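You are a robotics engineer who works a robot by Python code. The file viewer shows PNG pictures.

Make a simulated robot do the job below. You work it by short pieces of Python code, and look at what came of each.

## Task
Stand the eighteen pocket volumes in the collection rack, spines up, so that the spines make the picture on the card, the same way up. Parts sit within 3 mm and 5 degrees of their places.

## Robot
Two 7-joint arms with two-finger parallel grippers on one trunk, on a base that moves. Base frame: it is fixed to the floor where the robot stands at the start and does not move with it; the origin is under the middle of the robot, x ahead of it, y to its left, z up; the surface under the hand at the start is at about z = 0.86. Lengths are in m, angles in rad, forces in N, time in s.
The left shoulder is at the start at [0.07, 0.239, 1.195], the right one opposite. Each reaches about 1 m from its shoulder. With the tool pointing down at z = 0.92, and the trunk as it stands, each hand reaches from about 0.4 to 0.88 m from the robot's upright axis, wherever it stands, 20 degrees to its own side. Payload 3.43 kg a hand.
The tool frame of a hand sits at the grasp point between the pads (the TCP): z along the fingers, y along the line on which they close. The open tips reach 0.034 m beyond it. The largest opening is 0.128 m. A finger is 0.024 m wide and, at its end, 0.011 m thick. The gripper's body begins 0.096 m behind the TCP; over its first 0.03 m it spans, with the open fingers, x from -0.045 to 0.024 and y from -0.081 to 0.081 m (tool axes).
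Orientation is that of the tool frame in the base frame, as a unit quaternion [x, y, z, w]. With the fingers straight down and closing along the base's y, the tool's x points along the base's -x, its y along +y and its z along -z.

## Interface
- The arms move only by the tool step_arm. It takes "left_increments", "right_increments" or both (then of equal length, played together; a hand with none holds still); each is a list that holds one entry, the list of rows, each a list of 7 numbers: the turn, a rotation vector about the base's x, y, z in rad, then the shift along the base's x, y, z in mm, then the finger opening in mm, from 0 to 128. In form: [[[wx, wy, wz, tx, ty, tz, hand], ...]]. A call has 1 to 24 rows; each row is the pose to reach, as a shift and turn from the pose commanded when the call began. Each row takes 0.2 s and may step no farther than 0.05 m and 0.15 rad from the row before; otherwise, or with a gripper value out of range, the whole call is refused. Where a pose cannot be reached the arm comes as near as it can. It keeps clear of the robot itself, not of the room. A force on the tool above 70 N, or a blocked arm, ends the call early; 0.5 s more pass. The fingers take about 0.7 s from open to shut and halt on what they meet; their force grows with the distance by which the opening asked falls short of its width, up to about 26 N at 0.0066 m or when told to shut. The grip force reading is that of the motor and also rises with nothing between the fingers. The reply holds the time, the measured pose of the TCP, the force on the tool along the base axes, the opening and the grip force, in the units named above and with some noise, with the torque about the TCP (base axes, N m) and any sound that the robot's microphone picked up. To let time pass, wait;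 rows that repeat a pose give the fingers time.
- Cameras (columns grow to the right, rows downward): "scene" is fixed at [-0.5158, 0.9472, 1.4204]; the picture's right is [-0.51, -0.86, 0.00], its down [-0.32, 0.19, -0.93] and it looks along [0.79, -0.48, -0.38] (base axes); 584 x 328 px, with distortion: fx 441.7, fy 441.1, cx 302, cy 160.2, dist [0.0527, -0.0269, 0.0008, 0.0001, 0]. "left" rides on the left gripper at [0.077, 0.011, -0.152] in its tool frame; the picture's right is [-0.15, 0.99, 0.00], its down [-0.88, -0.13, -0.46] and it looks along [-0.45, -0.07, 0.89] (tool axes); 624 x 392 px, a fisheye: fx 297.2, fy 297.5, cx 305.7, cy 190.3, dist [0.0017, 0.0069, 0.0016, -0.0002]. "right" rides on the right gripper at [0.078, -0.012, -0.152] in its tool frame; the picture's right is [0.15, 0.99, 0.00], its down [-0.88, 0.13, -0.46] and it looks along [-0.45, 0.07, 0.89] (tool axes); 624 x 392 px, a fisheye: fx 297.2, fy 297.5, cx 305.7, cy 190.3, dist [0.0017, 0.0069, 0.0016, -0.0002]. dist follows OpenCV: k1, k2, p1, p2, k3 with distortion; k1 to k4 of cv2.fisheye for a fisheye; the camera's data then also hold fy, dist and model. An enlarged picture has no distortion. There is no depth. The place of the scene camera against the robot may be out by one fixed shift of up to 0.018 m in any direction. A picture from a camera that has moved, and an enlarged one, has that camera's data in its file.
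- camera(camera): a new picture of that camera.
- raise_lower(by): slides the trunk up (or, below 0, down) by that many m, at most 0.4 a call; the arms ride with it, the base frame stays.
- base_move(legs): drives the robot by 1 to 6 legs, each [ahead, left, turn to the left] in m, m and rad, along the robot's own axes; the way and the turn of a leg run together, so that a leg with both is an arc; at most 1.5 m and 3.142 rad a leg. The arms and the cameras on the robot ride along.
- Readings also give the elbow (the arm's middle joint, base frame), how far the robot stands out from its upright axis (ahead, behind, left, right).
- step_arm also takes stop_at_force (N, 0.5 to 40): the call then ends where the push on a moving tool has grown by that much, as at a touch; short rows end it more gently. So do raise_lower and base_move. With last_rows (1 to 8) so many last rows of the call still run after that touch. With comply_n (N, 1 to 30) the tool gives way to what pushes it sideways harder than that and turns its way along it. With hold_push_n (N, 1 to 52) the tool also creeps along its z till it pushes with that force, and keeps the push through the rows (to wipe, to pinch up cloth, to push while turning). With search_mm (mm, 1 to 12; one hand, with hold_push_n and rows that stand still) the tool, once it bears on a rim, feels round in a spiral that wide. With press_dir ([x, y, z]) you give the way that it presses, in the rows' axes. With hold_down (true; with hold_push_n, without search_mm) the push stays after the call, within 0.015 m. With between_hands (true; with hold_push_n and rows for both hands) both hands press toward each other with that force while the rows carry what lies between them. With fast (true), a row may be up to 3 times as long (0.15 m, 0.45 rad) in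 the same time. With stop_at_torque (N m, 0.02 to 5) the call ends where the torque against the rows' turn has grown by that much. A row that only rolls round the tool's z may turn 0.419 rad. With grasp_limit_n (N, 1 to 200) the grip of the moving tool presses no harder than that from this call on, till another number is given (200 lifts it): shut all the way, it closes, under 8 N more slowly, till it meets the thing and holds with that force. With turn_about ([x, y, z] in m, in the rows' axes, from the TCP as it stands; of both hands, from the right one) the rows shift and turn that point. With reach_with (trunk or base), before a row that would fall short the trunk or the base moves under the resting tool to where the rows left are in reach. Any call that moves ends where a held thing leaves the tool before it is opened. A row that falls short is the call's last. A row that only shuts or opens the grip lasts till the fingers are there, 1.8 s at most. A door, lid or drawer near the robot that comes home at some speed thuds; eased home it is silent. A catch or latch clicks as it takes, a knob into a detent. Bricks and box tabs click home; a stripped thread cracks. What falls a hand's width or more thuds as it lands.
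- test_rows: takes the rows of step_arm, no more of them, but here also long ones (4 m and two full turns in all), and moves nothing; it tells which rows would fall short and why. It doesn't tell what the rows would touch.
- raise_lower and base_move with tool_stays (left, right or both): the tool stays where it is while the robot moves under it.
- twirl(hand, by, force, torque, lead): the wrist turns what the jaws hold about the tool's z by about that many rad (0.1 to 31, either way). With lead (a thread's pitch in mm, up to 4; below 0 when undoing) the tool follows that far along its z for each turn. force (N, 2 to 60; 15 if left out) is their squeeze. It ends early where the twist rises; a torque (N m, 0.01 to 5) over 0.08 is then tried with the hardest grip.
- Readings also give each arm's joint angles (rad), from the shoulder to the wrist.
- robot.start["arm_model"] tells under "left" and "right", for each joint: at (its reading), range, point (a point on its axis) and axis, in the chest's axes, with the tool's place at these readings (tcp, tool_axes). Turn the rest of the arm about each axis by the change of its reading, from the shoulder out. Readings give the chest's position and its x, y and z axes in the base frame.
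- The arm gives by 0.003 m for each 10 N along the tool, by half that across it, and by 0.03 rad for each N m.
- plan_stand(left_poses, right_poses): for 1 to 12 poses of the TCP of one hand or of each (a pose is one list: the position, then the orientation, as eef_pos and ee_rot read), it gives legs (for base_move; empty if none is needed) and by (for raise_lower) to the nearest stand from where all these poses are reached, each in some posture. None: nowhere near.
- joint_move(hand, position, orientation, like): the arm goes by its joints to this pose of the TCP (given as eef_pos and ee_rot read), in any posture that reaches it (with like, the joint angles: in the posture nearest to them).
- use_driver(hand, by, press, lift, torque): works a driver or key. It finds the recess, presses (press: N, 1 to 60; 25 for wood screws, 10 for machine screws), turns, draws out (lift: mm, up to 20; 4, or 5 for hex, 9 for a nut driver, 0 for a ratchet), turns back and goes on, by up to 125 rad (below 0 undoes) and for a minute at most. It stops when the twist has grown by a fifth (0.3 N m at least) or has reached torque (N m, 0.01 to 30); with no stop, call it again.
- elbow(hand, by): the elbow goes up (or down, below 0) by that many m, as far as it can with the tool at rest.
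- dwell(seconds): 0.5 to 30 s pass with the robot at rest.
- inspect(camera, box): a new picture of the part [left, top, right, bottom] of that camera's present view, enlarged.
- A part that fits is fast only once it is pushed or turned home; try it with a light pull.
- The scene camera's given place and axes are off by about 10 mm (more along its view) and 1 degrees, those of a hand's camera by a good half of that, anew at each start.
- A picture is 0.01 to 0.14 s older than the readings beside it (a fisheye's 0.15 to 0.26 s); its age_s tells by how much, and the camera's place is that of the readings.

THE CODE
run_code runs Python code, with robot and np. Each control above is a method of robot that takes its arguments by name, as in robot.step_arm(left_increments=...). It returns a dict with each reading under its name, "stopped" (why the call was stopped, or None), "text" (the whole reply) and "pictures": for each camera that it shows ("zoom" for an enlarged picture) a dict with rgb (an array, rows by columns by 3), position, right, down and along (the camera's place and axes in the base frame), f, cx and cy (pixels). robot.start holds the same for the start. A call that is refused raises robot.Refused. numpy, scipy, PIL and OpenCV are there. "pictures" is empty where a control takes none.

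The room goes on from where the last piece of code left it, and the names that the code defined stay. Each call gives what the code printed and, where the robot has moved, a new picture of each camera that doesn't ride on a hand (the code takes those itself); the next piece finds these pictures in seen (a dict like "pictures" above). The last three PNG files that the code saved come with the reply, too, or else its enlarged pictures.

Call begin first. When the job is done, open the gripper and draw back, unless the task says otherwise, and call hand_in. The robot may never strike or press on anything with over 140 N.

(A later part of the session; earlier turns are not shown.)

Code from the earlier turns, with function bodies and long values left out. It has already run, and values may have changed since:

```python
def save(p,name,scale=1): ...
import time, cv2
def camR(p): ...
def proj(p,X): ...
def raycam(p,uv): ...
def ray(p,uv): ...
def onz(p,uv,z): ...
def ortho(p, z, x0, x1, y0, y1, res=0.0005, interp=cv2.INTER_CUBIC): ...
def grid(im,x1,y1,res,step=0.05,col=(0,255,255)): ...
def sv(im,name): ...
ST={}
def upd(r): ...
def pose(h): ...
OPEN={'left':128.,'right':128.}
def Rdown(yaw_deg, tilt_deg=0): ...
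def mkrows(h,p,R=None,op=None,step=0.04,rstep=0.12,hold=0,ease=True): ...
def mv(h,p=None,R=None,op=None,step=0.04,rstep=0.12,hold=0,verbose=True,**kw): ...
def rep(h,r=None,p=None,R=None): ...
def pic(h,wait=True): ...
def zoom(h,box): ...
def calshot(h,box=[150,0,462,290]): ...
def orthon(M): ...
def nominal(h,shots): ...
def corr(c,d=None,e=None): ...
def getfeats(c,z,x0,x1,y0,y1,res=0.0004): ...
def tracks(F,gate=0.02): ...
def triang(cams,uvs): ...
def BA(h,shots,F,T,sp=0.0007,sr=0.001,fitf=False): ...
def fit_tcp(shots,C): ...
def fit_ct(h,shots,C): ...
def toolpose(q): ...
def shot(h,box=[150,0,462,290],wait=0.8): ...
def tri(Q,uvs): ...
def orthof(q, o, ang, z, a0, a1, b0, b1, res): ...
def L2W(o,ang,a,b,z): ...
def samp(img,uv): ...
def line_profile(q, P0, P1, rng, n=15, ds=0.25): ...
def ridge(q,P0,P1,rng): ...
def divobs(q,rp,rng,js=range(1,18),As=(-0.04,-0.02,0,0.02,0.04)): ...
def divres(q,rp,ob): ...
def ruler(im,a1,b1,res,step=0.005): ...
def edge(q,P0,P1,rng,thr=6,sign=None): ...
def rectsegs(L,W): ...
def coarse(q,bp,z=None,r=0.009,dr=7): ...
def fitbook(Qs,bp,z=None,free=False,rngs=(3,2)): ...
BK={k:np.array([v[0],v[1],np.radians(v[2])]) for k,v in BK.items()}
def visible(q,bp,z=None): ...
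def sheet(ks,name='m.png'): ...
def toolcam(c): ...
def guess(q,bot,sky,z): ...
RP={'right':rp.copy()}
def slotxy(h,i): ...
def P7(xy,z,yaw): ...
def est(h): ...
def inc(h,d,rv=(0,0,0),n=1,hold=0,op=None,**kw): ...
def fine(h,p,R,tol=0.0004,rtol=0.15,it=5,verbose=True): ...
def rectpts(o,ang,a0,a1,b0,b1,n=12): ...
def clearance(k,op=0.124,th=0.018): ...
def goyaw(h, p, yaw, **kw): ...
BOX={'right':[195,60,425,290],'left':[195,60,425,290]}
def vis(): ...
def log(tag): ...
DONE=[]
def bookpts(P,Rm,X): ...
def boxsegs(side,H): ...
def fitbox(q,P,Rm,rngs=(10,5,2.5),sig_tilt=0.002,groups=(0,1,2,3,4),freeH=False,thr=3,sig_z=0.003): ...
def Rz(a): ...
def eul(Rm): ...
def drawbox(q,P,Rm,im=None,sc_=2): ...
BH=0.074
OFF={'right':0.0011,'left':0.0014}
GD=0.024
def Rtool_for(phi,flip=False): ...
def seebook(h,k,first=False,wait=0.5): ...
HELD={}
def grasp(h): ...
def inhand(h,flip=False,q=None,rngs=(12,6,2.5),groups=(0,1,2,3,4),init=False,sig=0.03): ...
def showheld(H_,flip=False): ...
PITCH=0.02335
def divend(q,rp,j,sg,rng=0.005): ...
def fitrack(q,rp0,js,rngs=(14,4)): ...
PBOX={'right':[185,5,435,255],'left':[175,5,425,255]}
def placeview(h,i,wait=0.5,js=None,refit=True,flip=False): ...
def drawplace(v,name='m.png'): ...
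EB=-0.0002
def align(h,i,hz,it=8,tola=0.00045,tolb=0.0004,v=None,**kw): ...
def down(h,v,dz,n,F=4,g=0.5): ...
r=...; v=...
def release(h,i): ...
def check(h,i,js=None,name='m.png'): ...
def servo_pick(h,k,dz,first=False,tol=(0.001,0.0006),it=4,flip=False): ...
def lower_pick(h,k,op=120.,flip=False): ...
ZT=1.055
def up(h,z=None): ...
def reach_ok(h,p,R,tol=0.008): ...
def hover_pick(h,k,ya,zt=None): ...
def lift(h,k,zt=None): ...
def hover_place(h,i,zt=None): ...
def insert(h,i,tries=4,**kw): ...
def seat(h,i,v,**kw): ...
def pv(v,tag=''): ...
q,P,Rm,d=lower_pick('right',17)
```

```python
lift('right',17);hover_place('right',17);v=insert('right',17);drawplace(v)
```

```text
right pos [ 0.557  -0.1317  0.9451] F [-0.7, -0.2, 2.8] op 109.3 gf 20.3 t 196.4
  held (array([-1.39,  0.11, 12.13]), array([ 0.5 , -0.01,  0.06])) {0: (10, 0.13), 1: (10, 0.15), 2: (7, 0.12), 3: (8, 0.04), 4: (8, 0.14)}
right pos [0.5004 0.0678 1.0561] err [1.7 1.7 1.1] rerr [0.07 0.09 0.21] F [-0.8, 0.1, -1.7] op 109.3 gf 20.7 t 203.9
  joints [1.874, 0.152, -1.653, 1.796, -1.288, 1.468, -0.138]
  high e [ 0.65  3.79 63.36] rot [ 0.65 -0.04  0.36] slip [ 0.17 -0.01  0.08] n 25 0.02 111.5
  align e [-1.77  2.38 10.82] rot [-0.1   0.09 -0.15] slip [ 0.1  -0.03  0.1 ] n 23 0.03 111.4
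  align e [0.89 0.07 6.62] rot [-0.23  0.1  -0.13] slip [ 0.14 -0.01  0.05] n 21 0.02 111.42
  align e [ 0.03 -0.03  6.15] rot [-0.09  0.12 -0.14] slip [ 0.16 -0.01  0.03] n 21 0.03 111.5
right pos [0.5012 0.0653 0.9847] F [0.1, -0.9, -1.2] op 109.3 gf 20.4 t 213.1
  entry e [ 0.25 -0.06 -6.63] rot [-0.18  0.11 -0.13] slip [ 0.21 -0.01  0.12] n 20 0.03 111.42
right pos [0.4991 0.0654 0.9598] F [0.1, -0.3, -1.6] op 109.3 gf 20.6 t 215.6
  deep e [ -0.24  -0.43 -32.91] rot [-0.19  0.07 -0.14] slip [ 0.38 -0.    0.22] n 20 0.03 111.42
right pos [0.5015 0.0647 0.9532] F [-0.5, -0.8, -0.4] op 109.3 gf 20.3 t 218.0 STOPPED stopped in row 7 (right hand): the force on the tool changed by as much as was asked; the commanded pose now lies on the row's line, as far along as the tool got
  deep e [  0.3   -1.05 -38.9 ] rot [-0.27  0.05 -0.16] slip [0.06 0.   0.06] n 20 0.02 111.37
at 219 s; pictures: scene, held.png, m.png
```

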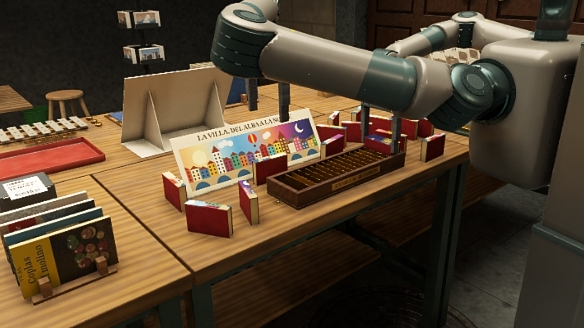

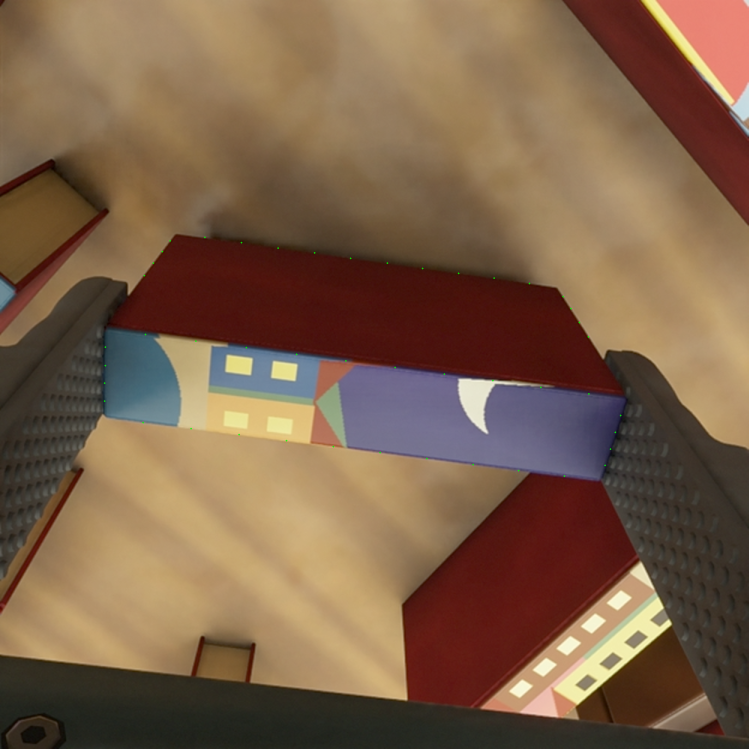

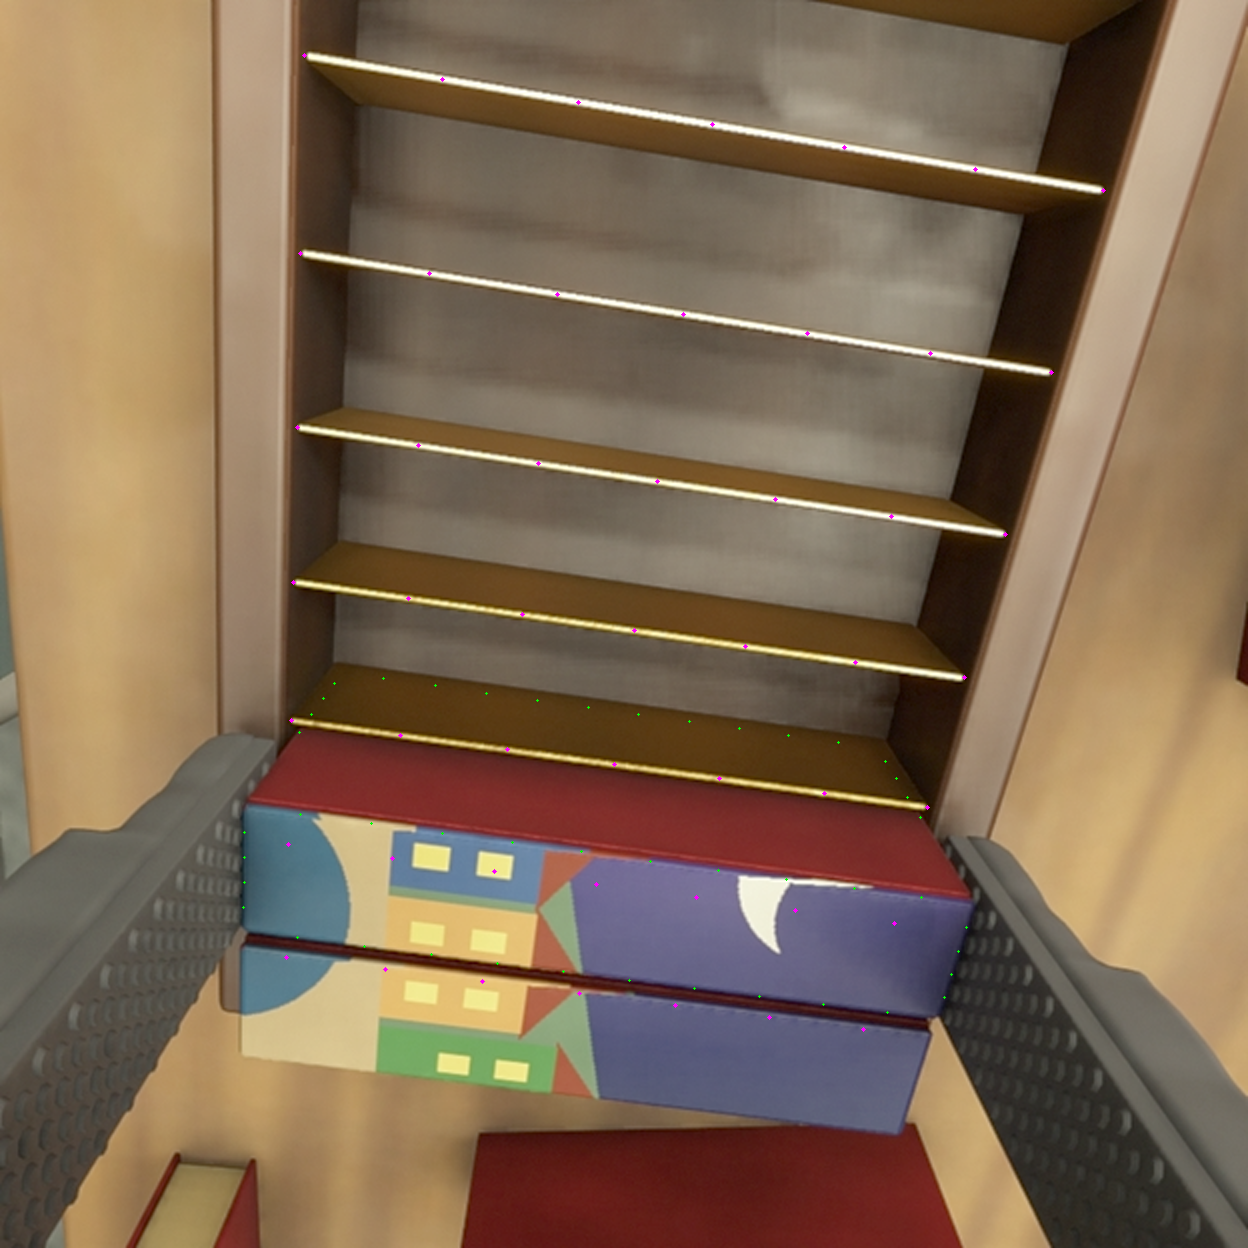

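```python
release('right',17);check('right',17,name='c.png')
up('right',1.08);goyaw('right',[0.55,-0.25,1.09],-100)
RP['left']=RP['right'].copy();BOX['left']=[185,60,415,290]
hover_pick('left',16,np.degrees(BK[16][2])-90)
q,P,Rm,d=lower_pick('left',16)
sv(drawbox(q,P,Rm),'m.png')
```

```text
right pos [0.5001 0.0659 0.9892] F [-0.2, -0.1, -0.3] op 120.6 gf 0.0 t 222.2
  seated 17 [ 0.7  -0.91 -0.  ] [-0.    0.   -0.34] {0: (10, 0.17), 3: (4, 0.11)}
right pos [ 0.5526 -0.2505  1.0937] err [ 2.6 -0.5  3.7] rerr [0.09 0.07 0.34] F [-0.7, -0.1, 0.5] op 120.6 gf 0.0 t 226.4
left pos [0.4061 0.5604 1.0577] err [0.2 0.4 2.7] rerr [-0.09 -0.07  0.37] F [-0.1, 0.9, -0.3] op 127.9 gf 0.1 t 227.8
left pos [0.4039 0.5583 0.9772] err [-2.  -1.7 -4.8] rerr [ 0.    0.   -0.12] F [0.8, -0.2, -0.1] op 119.8 gf 0.0 t 229.2
  joints [-0.73, 1.504, 0.831, 2.047, 1.573, -1.681, -1.293]
  servo 16 [ 1.83  1.82 -0.31] [ 0.1  -0.09  0.25] {0: (10, 0.5), 1: (10, 0.63), 2: (10, 0.08), 3: (8, 0.11), 4: (8, 0.22)}
  servo 16 [-0.96 -0.89 -1.26] [ 0.15 -0.08  0.29] 
  servo 16 [-0.45 -1.59  0.12] [ 0.16 -0.17  0.31] 
Traceback (most recent call last):
  File "code34", line 6, in <module>
    q,P,Rm,d=lower_pick('left',16)
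             ~~~~~~~~~~^^^^^^^^^^^
  File "code32", line 30, in lower_pick
    return servo_pick(h,k,0.0,it=4,flip=flip)
  File "code32", line 17, in servo_pick
    if not good: sv(drawbox(q,P,Rm),'bad.png');raise RuntimeError('poor fit %s'%info)
                                               ^^^^^^^^^^^^^^^^^^^^^^^^^^^^^^^^^^^^^^
RuntimeError: poor fit {0: (10, 1.2), 1: (10, 0.4), 2: (10, 0.05), 3: (8, 0.26), 4: (8, 0.17)}
at 233 s; pictures: scene, c.png, bad.png
```

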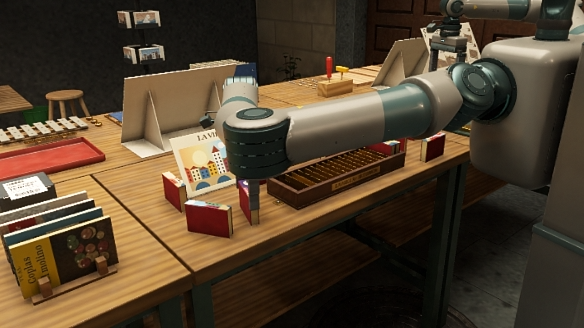

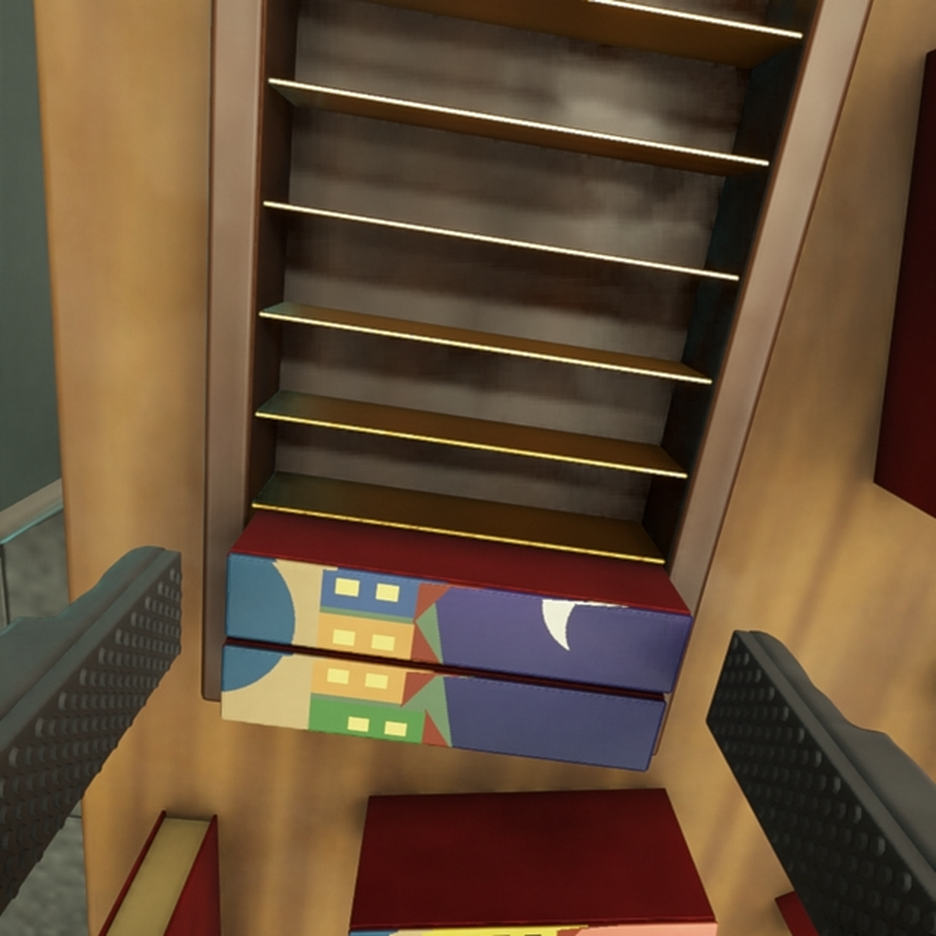

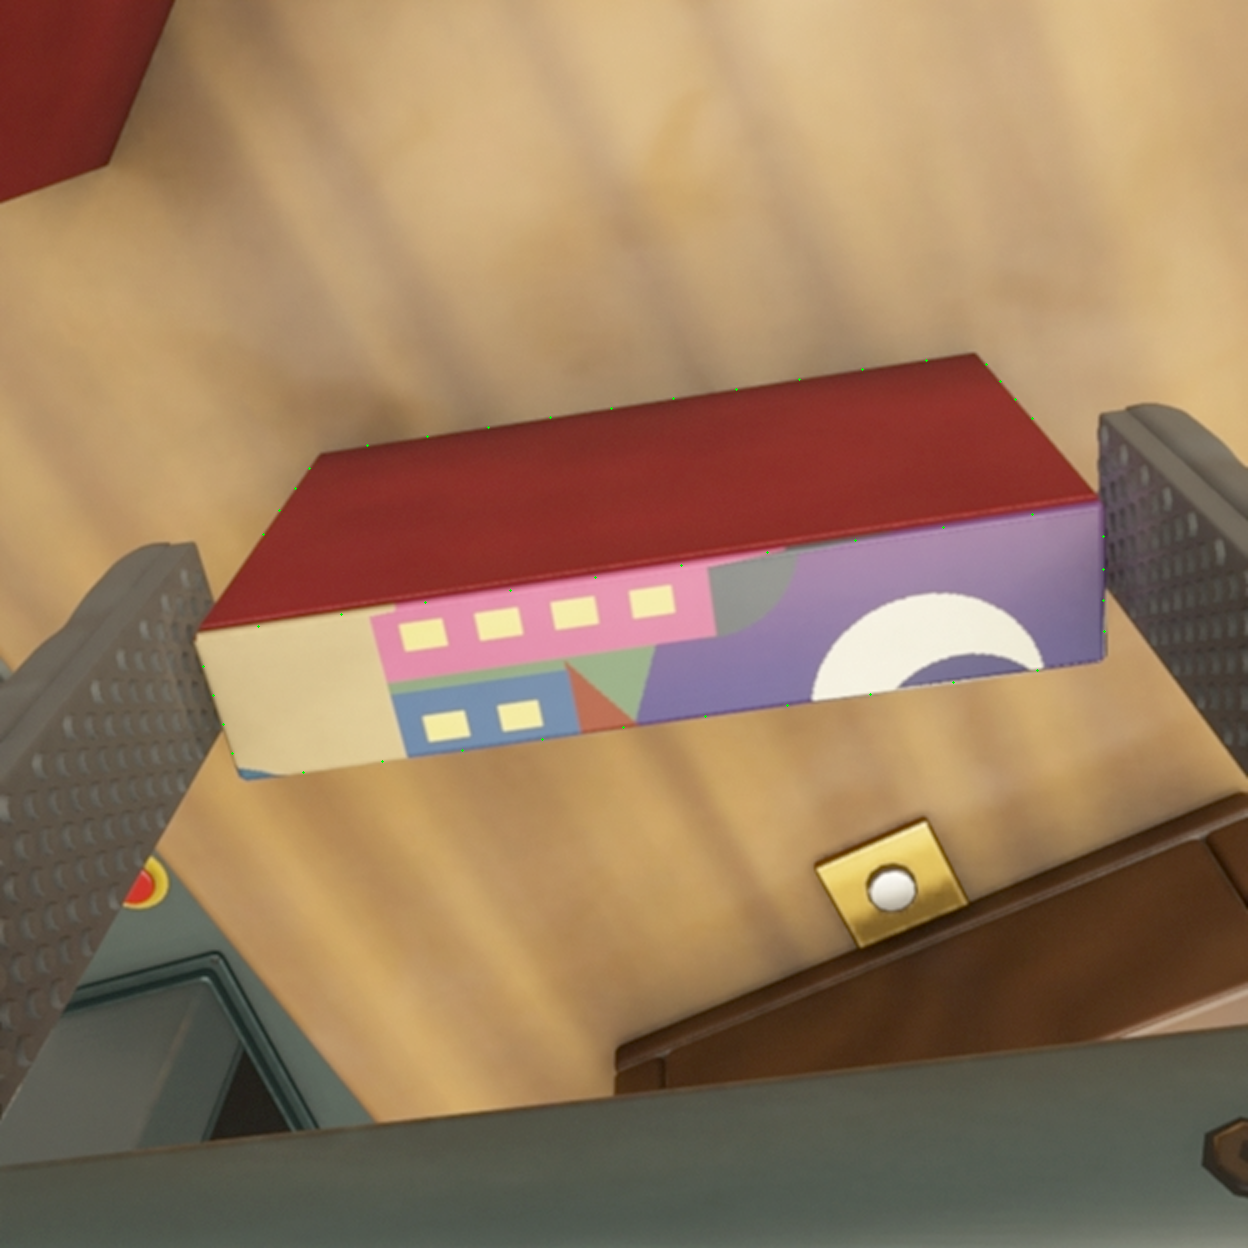

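```python
EB=-0.00005
def servo_pick(h,k,dz,first=False,tol=(0.001,0.0006),it=4,flip=False):
    for n in range(it+1):
        q,P,Rm,phi,info=seebook(h,k,first and n==0)
        T_,R_=toolpose(q)
        tgt=P+Rz(phi)@[0,OFF[h],0]+[0,0,0.034-GD+dz]
        d=tgt-T_;rv=(Rtool_for(phi,flip)*R_.inv()).as_rotvec();dl=Rz(phi).T@d
        print('  servo',k,np.round(dl*1000,2),np.round(np.degrees(rv),2),info if n==0 and first else '')
        good=all(info.get(g,(0,9))[0]>=5 and info[g][1]<1.8 for g in(0,2,3))
        if not good: sv(drawbox(q,P,Rm),'bad.png');raise RuntimeError('poor fit %s'%info)
        if abs(dl[0])<tol[0] and abs(dl[1])<tol[1] and abs(dl[2])<0.0015 and np.degrees(abs(rv)).max()<0.45: break
        if n==it: break
        assert np.linalg.norm(d)<0.025 and np.linalg.norm(rv)<0.08
        d=Rz(phi)@(dl*np.where(abs(dl)>0.0018,1,0.6));rv=rv*np.where(abs(rv)>0.009,1,0.6)
        r=inc(h,d,rv,n=max(2,int(np.linalg.norm(d)/0.004)+1),hold=1,stop_at_force=4)
        if r['stopped']: rep(h,r);raise RuntimeError('touch in servo')
    return q,P,Rm,d
servo_pick('left',16,0.0)
lift('left',16);hover_place('left',16)
v=placeview('left',16);pv(v);drawplace(v)
```

```text
servo 16 [-0.5  -1.63 -0.01] [ 0.17 -0.16  0.32] 
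  servo 16 [-0.16  0.55 -0.71] [-0.28  0.12  0.29] 
left pos [0.4069 0.5603 0.9428] F [-1.8, -0.1, 2.1] op 109.5 gf 20.0 t 236.8
  held (array([-1.38, -0.3 , 10.41]), array([-0.16, -0.07,  0.26])) {0: (10, 1.14), 1: (10, 0.48), 2: (10, 0.08), 3: (8, 0.06), 4: (8, 0.18)}
Traceback (most recent call last):
  File "code35", line 20, in <module>
    lift('left',16);hover_place('left',16)
    ~~~~^^^^^^^^^^^
  File "code32", line 54, in lift
    if not all(info.get(g,(0,9))[0]>=5 and info[g][1]<0.8 for g in(0,2,3)): raise RuntimeError('poor in-hand fit')
                                                                            ^^^^^^^^^^^^^^^^^^^^^^^^^^^^^^^^^^^^^^
RuntimeError: poor in-hand fit
at 238 s; pictures: scene, held.png
```

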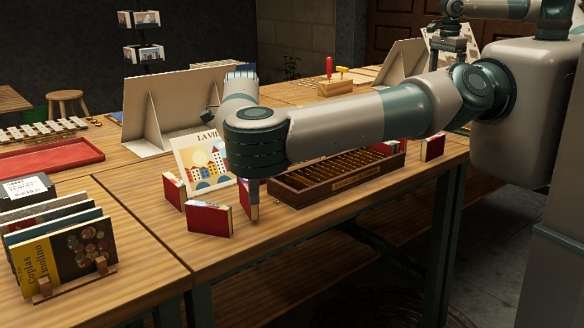

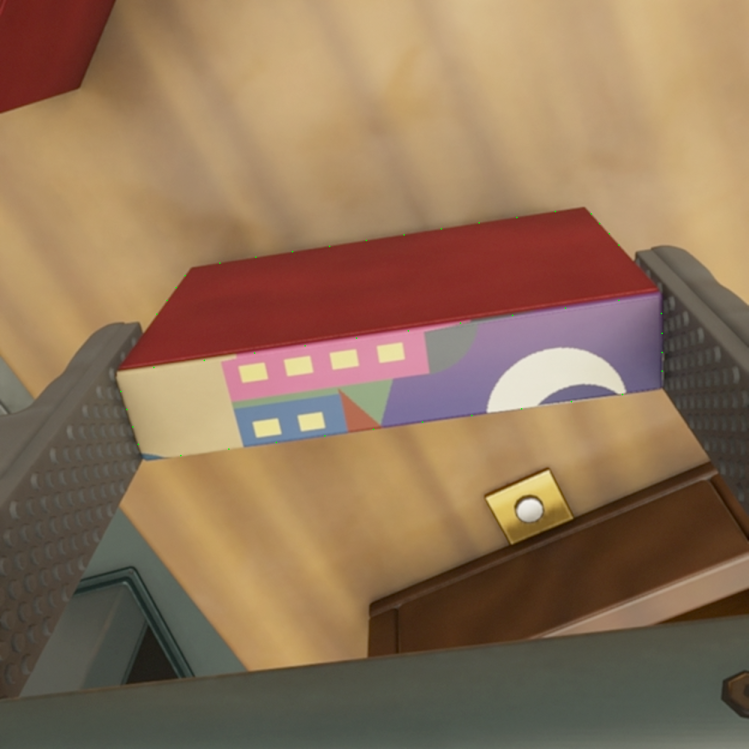

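```python
def lift(h,k,zt=None):
    grasp(h)
    r=inc(h,[0,0,0.012],n=3,stop_at_force=6)
    if r['stopped']: rep(h,r);raise RuntimeError('lift')
    q,P,Rm,info,H_=inhand(h,init=True);print('  held',showheld(H_),info);HELD[h]=H_
    sv(cv2.resize(drawbox(q,P,Rm),None,fx=0.6,fy=0.6,interpolation=cv2.INTER_AREA),'held.png')
    if not all(info.get(g,(0,9))[0]>=5 and info[g][1]<(1.8 if g==0 else 0.9) for g in(0,2,3)): raise RuntimeError('poor in-hand fit')
    up(h,zt)
up('left');hover_place('left',16)
v=insert('left',16);drawplace(v)
```

```text
left pos [0.4938 0.093  1.0525] err [-0.5  3.  -2.5] rerr [0.16 0.01 0.06] F [0.7, 0.3, -1.1] op 109.5 gf 19.8 t 246.0
  joints [1.524, 0.49, -1.227, 2.07, 1.688, -1.874, 0.201]
  high e [-0.72  5.82 62.34] rot [-0.11  0.04  0.45] slip [ 0.11 -0.   -0.02] n 24 0.02 111.5
  align e [ 1.65  0.18 11.19] rot [ 0.04 -0.07  0.44] slip [ 0.08  0.02 -0.09] n 20 0.02 111.45
  align e [0.18 0.73 5.93] rot [-0.    0.01 -0.07] slip [ 0.12 -0.01 -0.  ] n 20 0.01 111.42
  align e [0.31 0.73 6.03] rot [-0.01 -0.01 -0.06] slip [ 0.12 -0.   -0.01] n 20 0.02 111.47
  align e [-0.14 -0.1   5.72] rot [ 0.03 -0.02 -0.06] slip [ 0.12  0.   -0.01] n 20 0.02 111.45
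left pos [0.4954 0.0892 0.9841] F [-0.9, -0.3, -1.8] op 109.5 gf 19.9 t 256.9
  entry e [-0.62  0.17 -5.79] rot [-0.01  0.03 -0.08] slip [ 0.1  -0.02  0.03] n 20 0.02 111.42
left pos [0.4954 0.0884 0.9568] F [0.6, -0.9, -1.4] op 109.5 gf 19.9 t 259.4
  deep e [ -0.36   0.11 -33.52] rot [-0.04 -0.01 -0.08] slip [ 0.05  0.02 -0.07] n 19 0.02 111.43
left pos [0.4954 0.0873 0.9512] F [-0.7, 1.1, -0.6] op 109.5 gf 19.7 t 262.1 STOPPED stopped in row 8 (left hand): the force on the tool changed by as much as was asked; the commanded pose now lies on the row's line, as far along as the tool got
  deep e [ -0.89  -0.99 -38.79] rot [ 0.11  0.04 -0.07] slip [ 0.06 -0.01 -0.03] n 18 0.04 111.43
at 263 s; pictures: scene, m.png
```

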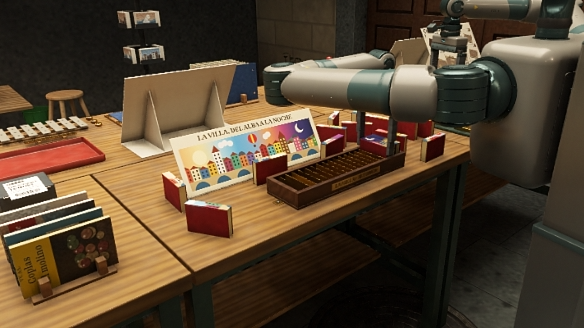

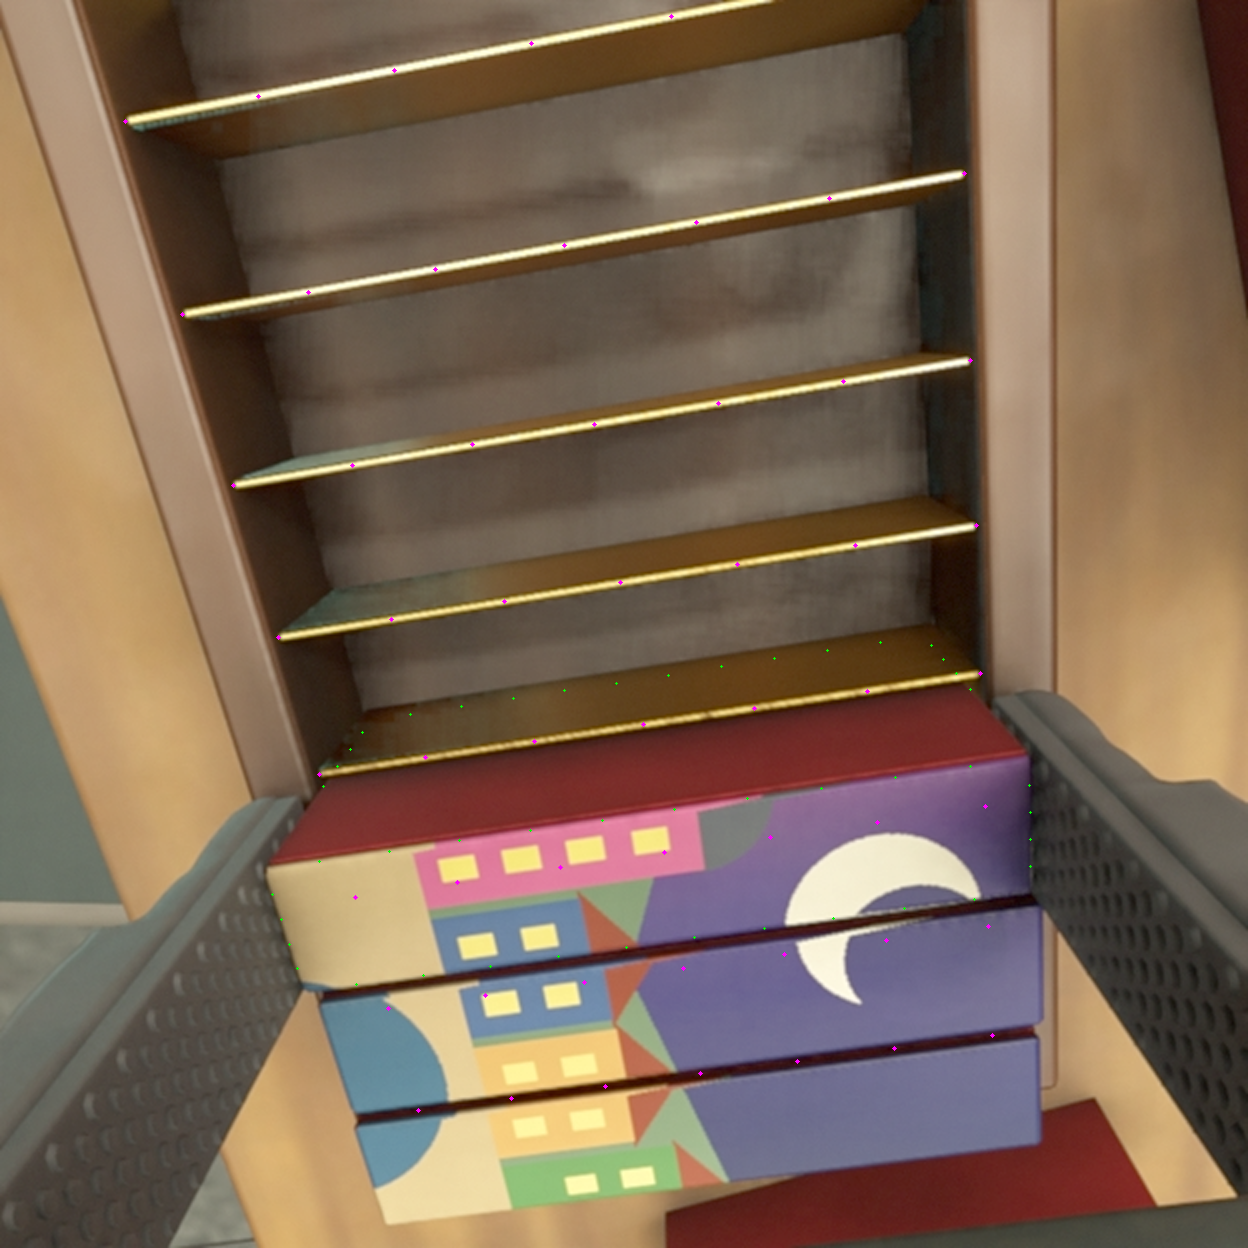

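```python
release('left',16);check('left',16,name='c.png')
up('left');print(ST['left_elbow'],ST['left_joint angles'],ST['right_elbow'])
def test(h,wps):
    p0,Rc=pose(h);rows=[]
    for p_,y_ in wps:
        rows.append([float(v) for v in list((Rdown(y_)*Rc.inv()).as_rotvec())+list((np.array(p_)-p0)*1000)+[OPEN[h]]])
    r=robot.test_rows(**{h+'_increments':[rows]});print(r['text'])
ya=np.degrees(BK[15][2])-90
test('left',[(np.r_[BK[15][:2],1.055],ya),(np.r_[BK[15][:2],0.944],ya)])
test('right',[(np.r_[BK[15][:2],1.055],ya),(np.r_[BK[15][:2],0.944],ya)])
```

```text
left pos [0.4935 0.0881 0.9867] F [-0.6, 0.5, 0.6] op 119.5 gf 0.0 t 266.5
  seated 16 [-1.04 -0.59  1.53] [ 0.    0.   -0.27] {0: (10, 0.07), 3: (7, 0.26)}
[0.4572, 0.4161, 1.2336] [1.651, 0.501, -1.388, 2.047, 1.737, -1.738, 0.168] [0.3614, -0.5343, 1.3062]
every row is in reach
right hand would fall short: row 2 (row 2: the arm would meet the other arm; short by 0.062 m and 0.0 rad; the last pose is in reach with the trunk moved by -0.1 m; with reach_with the robot looks for a place from which the rows are in reach)
at 268 s; pictures: scene, c.png
```

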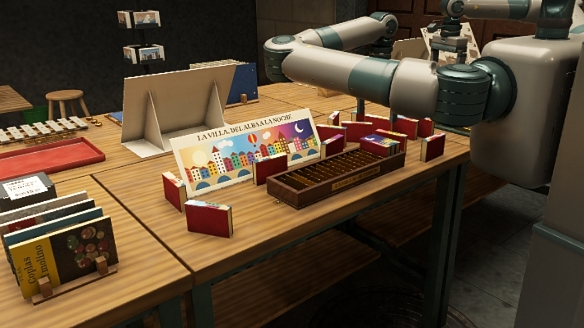

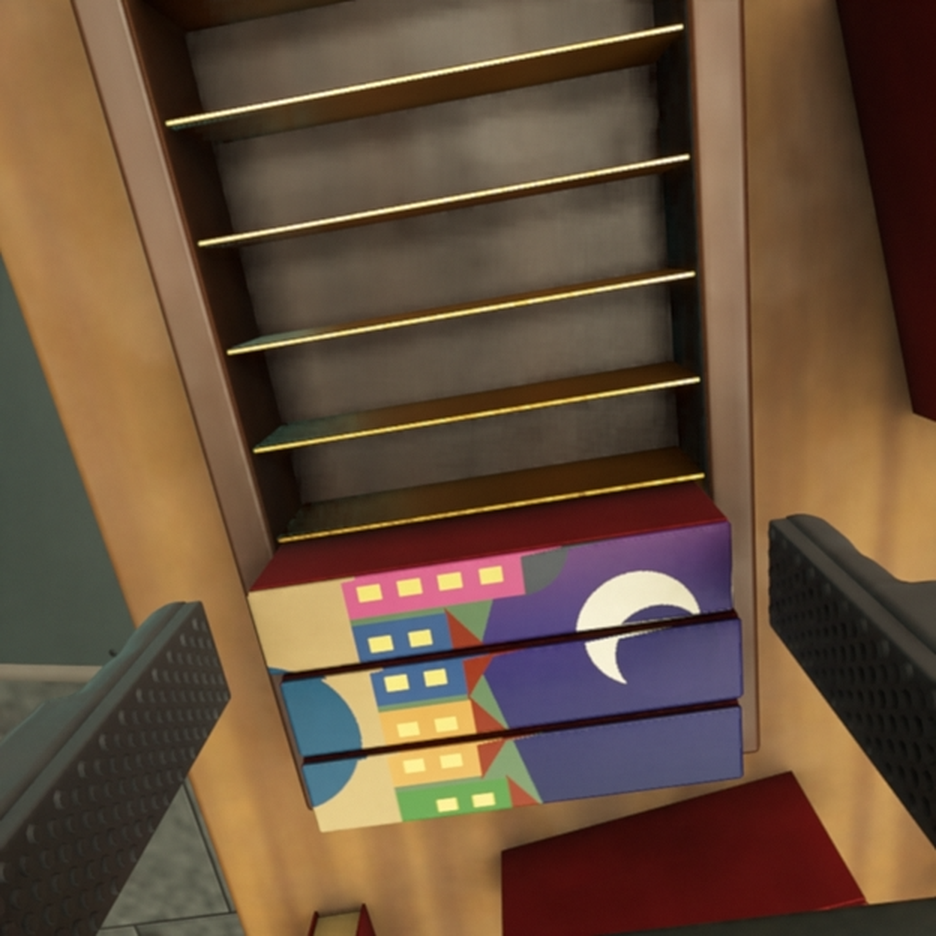

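```python
def do(h,k,ya=None,zt=None):
    ya=np.degrees(BK[k][2])-90 if ya is None else ya
    hover_pick(h,k,ya,zt);print('  elbow',ST[h+'_elbow'])
    lower_pick(h,k);lift(h,k,zt)
    hover_place(h,k,zt);v=insert(h,k)
    release(h,k);check(h,k,name='c.png');up(h)
do('left',15)
ya=np.degrees(BK[14][2])-90;print(ya)
test('left',[([0.6,0.3,1.14],-40),(np.r_[BK[14][:2],1.14],ya),(np.r_[BK[14][:2],0.944],ya)])
```

```text
left pos [0.6027 0.1725 1.0517] err [-2.7  0.8 -3.3] rerr [-0.09 -0.14 -0.12] F [-0.2, 0.4, -0.1] op 119.5 gf 0.0 t 271.1
left pos [0.6063 0.1725 0.9841] err [0.9 0.8 2.1] rerr [-0.02  0.11 -0.01] F [0.0, -0.4, -0.2] op 119.5 gf 0.0 t 272.3
  joints [1.539, 0.632, -1.45, 1.784, 1.567, -1.674, -1.581]
  elbow [0.4343, 0.4684, 1.1891]
  servo 15 [ 0.22  0.22 -6.09] [ 0.02 -0.21 -0.  ] {0: (10, 0.32), 1: (10, 0.34), 2: (10, 0.06), 3: (8, 0.54), 4: (8, 0.59)}
  servo 15 [0.31 0.14 0.11] [ 0.16 -0.19 -0.02] 
  servo 15 [-0.56  1.67 -0.36] [ 0.07 -0.23  0.03] 
  servo 15 [-0.66  0.01 -0.54] [ 0.07 -0.12 -0.03] 
left pos [0.6063 0.1716 0.9425] F [-0.5, 0.1, 0.2] op 109.6 gf 20.1 t 279.6
  held (array([-1.72, -0.24, 10.37]), array([ 0.12, -0.04, -0.07])) {0: (10, 0.21), 1: (10, 1.66), 2: (10, 0.07), 3: (8, 0.06), 4: (8, 0.09)}
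left pos [0.4917 0.1165 1.0521] err [ 1.9  3.3 -2.9] rerr [-0.15 -0.18  0.16] F [0.7, -0.8, -1.3] op 109.6 gf 20.2 t 285.5
  joints [1.698, 0.586, -1.447, 2.105, 1.756, -1.679, 0.143]
  high e [ 0.54  4.44 62.15] rot [ 0.11 -0.13  0.13] slip [-0.08  0.15 -0.11] n 23 0.03 111.52
  align e [-0.91  1.34 10.12] rot [0.04 0.04 0.11] slip [-0.07  0.15 -0.07] n 20 0.02 111.45
  align e [0.58 0.78 5.55] rot [0.06 0.04 0.12] slip [-0.12  0.14 -0.11] n 20 0.02 111.45
  align e [0.16 0.06 5.43] rot [-0.03  0.01  0.12] slip [-0.09  0.14 -0.09] n 20 0.02 111.42
left pos [0.4903 0.1118 0.9889] F [0.2, -0.3, -1.3] op 109.6 gf 20.2 t 293.9 STOPPED stopped in row 8 (left hand): the force on the tool changed by as much as was asked; the commanded pose now lies on the row's line, as far along as the tool got
  entry e [-0.18  0.51 -1.29] rot [ 0.01 -0.13  0.09] slip [-0.12  0.15 -0.15] n 20 0.02 111.42
  align e [-0.39  0.24  6.73] rot [ 0.12 -0.    0.14] slip [-0.07  0.14 -0.08] n 20 0.02 111.47
left pos [0.4913 0.1103 0.9831] F [-0.5, 0.1, -0.4] op 109.6 gf 20.2 t 297.8
  entry e [-0.13 -0.23 -6.17] rot [ 0.01  0.07 -0.31] slip [-0.11  0.14 -0.13] n 20 0.02 111.45
left pos [0.4915 0.1106 0.9563] F [0.5, -1.1, -1.5] op 109.6 gf 20.2 t 300.4
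  deep e [  0.27  -0.27 -33.8 ] rot [ 0.09 -0.03 -0.34] slip [-0.22  0.16 -0.12] n 19 0.02 111.42
left pos [0.4914 0.1101 0.9511] F [-0.4, -0.7, -0.1] op 109.6 gf 19.7 t 303.0 STOPPED stopped in row 8 (left hand): the force on the tool changed by as much as was asked; the commanded pose now lies on the row's line, as far along as the tool got
  deep e [  0.32  -0.19 -39.21] rot [ 0.17 -0.04 -0.32] slip [-0.07  0.12 -0.12] n 18 0.03 111.37
left pos [0.4921 0.1122 0.9855] F [-0.1, 0.3, 0.7] op 120.5 gf 0.0 t 307.2
  seated 15 [ 0.48 -0.03  0.96] [-0.    0.   -0.37] {0: (10, 0.19), 3: (8, 0.04)}
19.120719680348955
every row is in reach
at 309 s; pictures: scene, held.png, c.png
```

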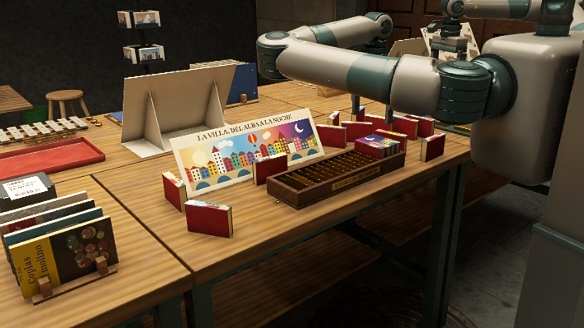

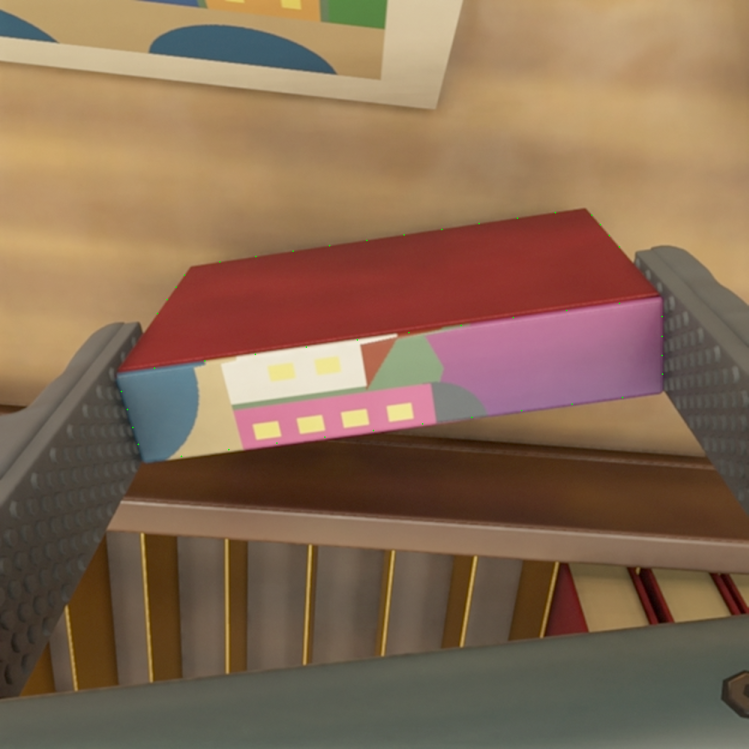

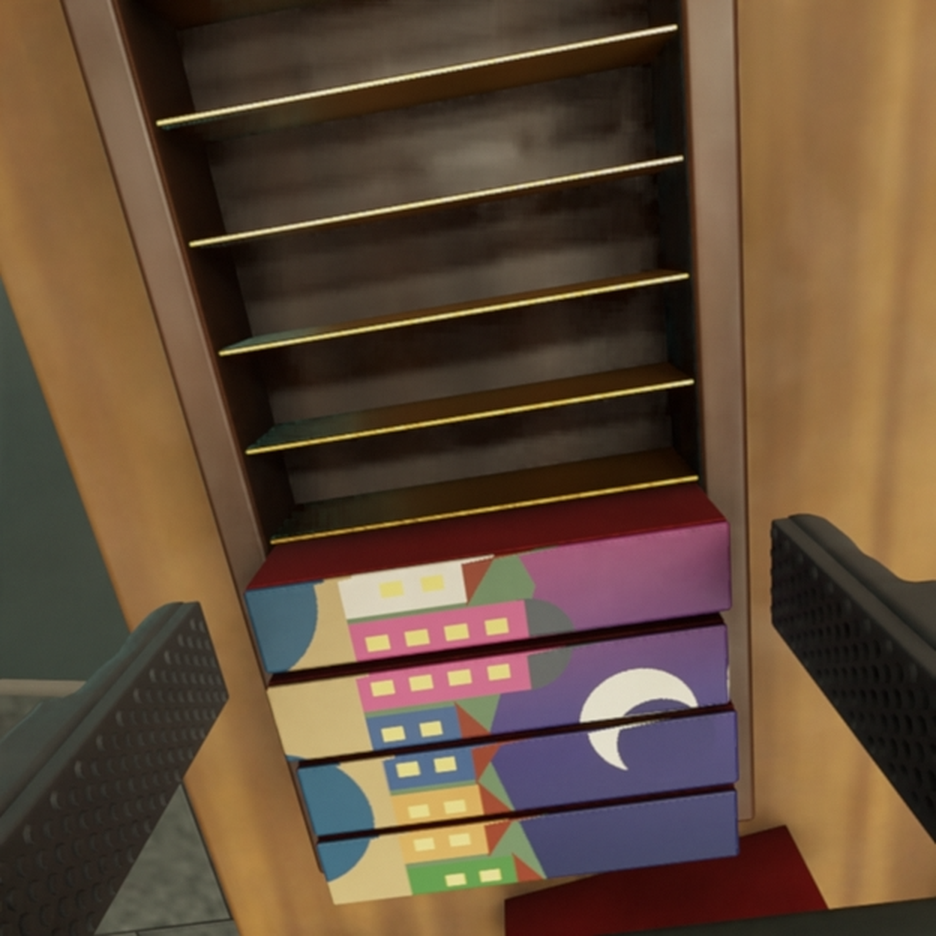

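```python
EB=-0.0002
def insert(h,i,tries=4,**kw):
    v=placeview(h,i,**kw);pv(v,'high')
    e=v['e']-[0,0.003,0.010];assert np.linalg.norm(e[:2])<0.012
    rv=-v['Rr']@v['er'];d=-v['Rr']@e-np.cross(rv,v['P']+v['Rm']@[0,0,-BH]-v['T'])
    if np.linalg.norm(d[:2])>0.002 or np.linalg.norm(rv)>0.01:
        inc(h,d*[1,1,0],rv,n=2);rv=np.zeros(3);d=d*[0,0,1]
    r=inc(h,d,rv,n=max(2,int(abs(d[2])/0.005)+1),stop_at_force=3)
    if r['stopped']: rep(h,r);raise RuntimeError('touch on approach')
    for t in range(tries):
        v,ok=align(h,i,0.0058,**kw)
        if not ok: print('  not aligned')
        r=down(h,v,-0.0075-v['e'][2],9,F=3)
        v=placeview(h,i,**kw);pv(v,'entry')
        if v['e'][2]<-0.0045: break
        inc(h,[0,0,0.0058-v['e'][2]],n=2)
    else: drawplace(v);raise RuntimeError('no entry')
    return seat(h,i,v,**kw)
def rep(h,r=None,p=None,R=None):
    q,Rc=pose(h)
    s='%s pos %s'%(h,np.round(q,4))
    if p is not None: s+=' err %s'%np.round((q-np.array(p))*1000,1)
    s+=' F %s op %.1f'%(ST[h+'_ft_force'],ST[h+'_opening']*1000)
    if r is not None and r['stopped']: s+=' STOP '+str(r['stopped'])[:75]
    if r is not None:
        for ln in r['text'].split('\n'):
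            k=ln.split(':')[0]
            if (k not in ST and not ln.startswith('stopped')) or 'sound' in k or 'heard' in k: s+=' | '+ln
    print(s)
up('left',1.15)
goyaw('left',[0.55,0.40,1.15],-30);print(ST['left_elbow'])
hover_pick('left',14,ya,1.15);print(ST['left_elbow'])
q,P,Rm,d=lower_pick('left',14);print(ST['left_elbow'])
sv(drawbox(q,P,Rm),'m.png')
```

```text
left pos [0.5484 0.3997 1.1481] err [-1.6 -0.3 -1.9] F [0.1, 0.2, 0.3] op 120.5
[0.2924, 0.6026, 1.2797]
left pos [0.775  0.4755 1.1486] err [ 3.3 -1.2 -1.4] F [0.1, -0.2, -1.0] op 120.5
left pos [0.7698 0.4787 0.9828] err [-1.9  2.   0.8] F [0.2, -0.9, -0.1] op 120.5
  joints [1.593, 0.668, -1.564, 0.759, 1.574, -1.593, 0.424]
[0.4268, 0.48, 1.2142]
  servo 14 [-2.42 -1.37 -5.83] [ 0.45  0.01 -0.05] {0: (10, 0.22), 1: (10, 0.25), 2: (10, 0.09), 3: (8, 0.27), 4: (8, 0.53)}
  servo 14 [ 0.35 -0.79 -0.25] [ 0.03  0.16 -0.06] 
  servo 14 [ 1.15 -0.4  -1.31] [ 0.04  0.16 -0.03] 
  servo 14 [ 1.17 -0.46  1.19] [ 0.02  0.24 -0.04] 
  servo 14 [ 0.25  0.97 -0.37] [-0.    0.28 -0.04] 
  servo 14 [1.03 0.9  0.04] [-0.18 -0.35 -0.06] 
  servo 14 [-0.08 -0.36 -0.41] [ 0.08  0.02 -0.05] 
[0.4291, 0.4744, 1.1972]
at 329 s; pictures: scene, m.png
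```

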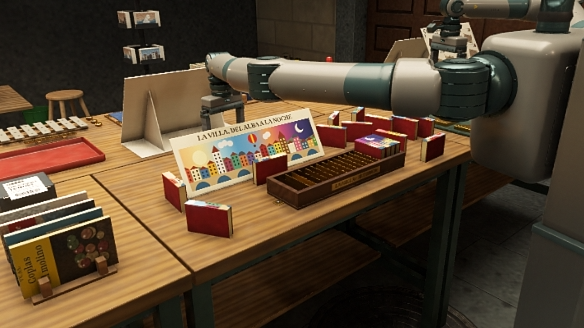

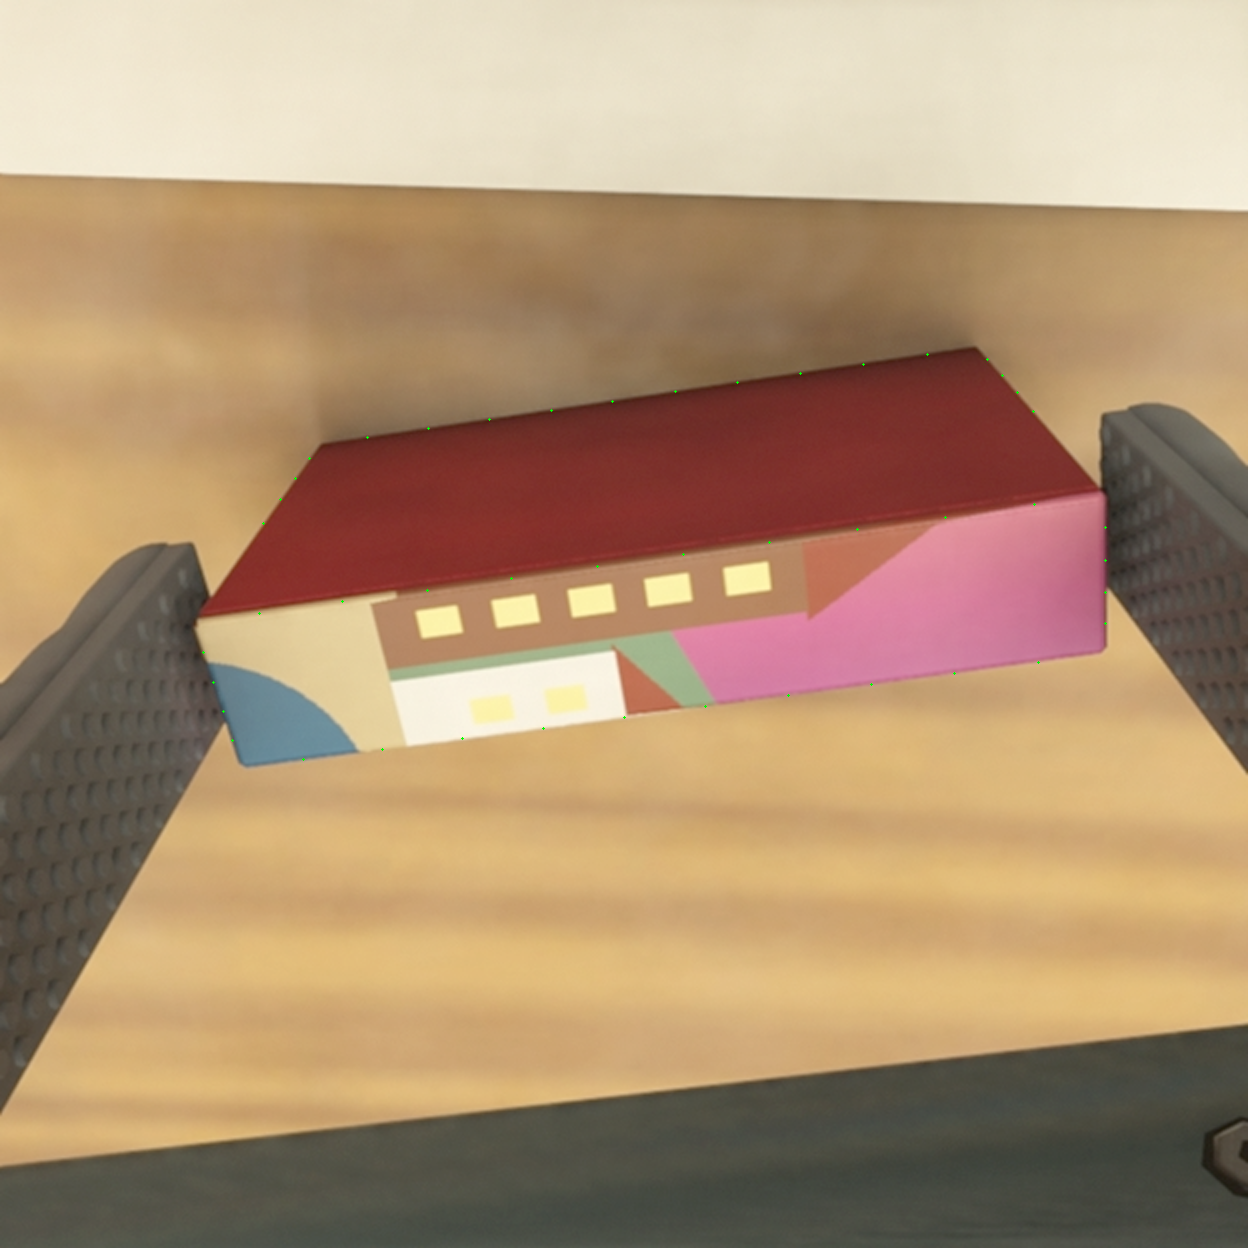

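```python
lift('left',14,1.15);print(pose('left')[0]);assert pose('left')[0][2]>1.14
hover_place('left',14,1.15);v=insert('left',14)
release('left',14);check('left',14,name='c.png');up('left')
```

```text
left pos [0.7702 0.4789 0.9435] F [0.0, -0.2, 0.6] op 109.8
  held (array([-2.05, -0.19, 10.54]), array([ 0.16, -0.09, -0.06])) {0: (10, 0.11), 1: (10, 0.14), 2: (10, 0.05), 3: (8, 0.11), 4: (8, 0.09)}
[0.7704 0.479  1.1492]
left pos [0.4839 0.1353 1.1476] err [-1.4 -1.3 -2.4] F [0.7, 0.5, -0.8] op 109.8
left pos [0.4862 0.138  1.0568] err [0.9 1.4 1.8] F [0.0, 0.2, -1.0] op 109.8
  joints [1.723, 0.646, -1.501, 2.143, 1.759, -1.637, 0.115]
  high e [-1.21  3.16 66.42] rot [-0.05  0.18 -0.02] slip [ 0.11  0.05 -0.11] n 23 0.02 111.55
  align e [ 0.98  2.18 11.14] rot [-0.02  0.11 -0.04] slip [ 0.06  0.05 -0.18] n 20 0.02 111.45
  align e [ 0.08 -0.59  5.16] rot [-0.07  0.07 -0.04] slip [ 0.1   0.08 -0.12] n 20 0.02 111.45
left pos [0.488  0.135  0.9827] F [-0.5, -1.9, -1.1] op 109.8
  entry e [ 0.83  0.05 -8.81] rot [ 0.38 -0.19 -0.08] slip [ 0.12  0.09 -0.09] n 20 0.05 111.47
left pos [0.4869 0.1347 0.9566] F [0.6, 0.4, -1.3] op 109.8
  deep e [  0.27  -0.34 -33.68] rot [ 0.31 -0.18 -0.08] slip [0.24 0.08 0.01] n 19 0.02 111.45
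left pos [0.4866 0.133  0.9523] F [-1.1, -0.6, 0.0] op 109.8 STOP stopped in row 8 (left hand): the force on the tool changed by as much as w
  deep e [ -0.5    0.08 -39.1 ] rot [ 0.27 -0.03 -0.1 ] slip [ 0.07  0.06 -0.18] n 18 0.03 111.37
left pos [0.488  0.1359 0.9873] F [-0.7, -1.2, 0.0] op 119.8
  seated 14 [-0.47 -0.21  0.26] [ 0.   -0.   -0.21] {0: (10, 0.18), 3: (8, 0.21)}
at 360 s; pictures: scene, held.png, c.png
```

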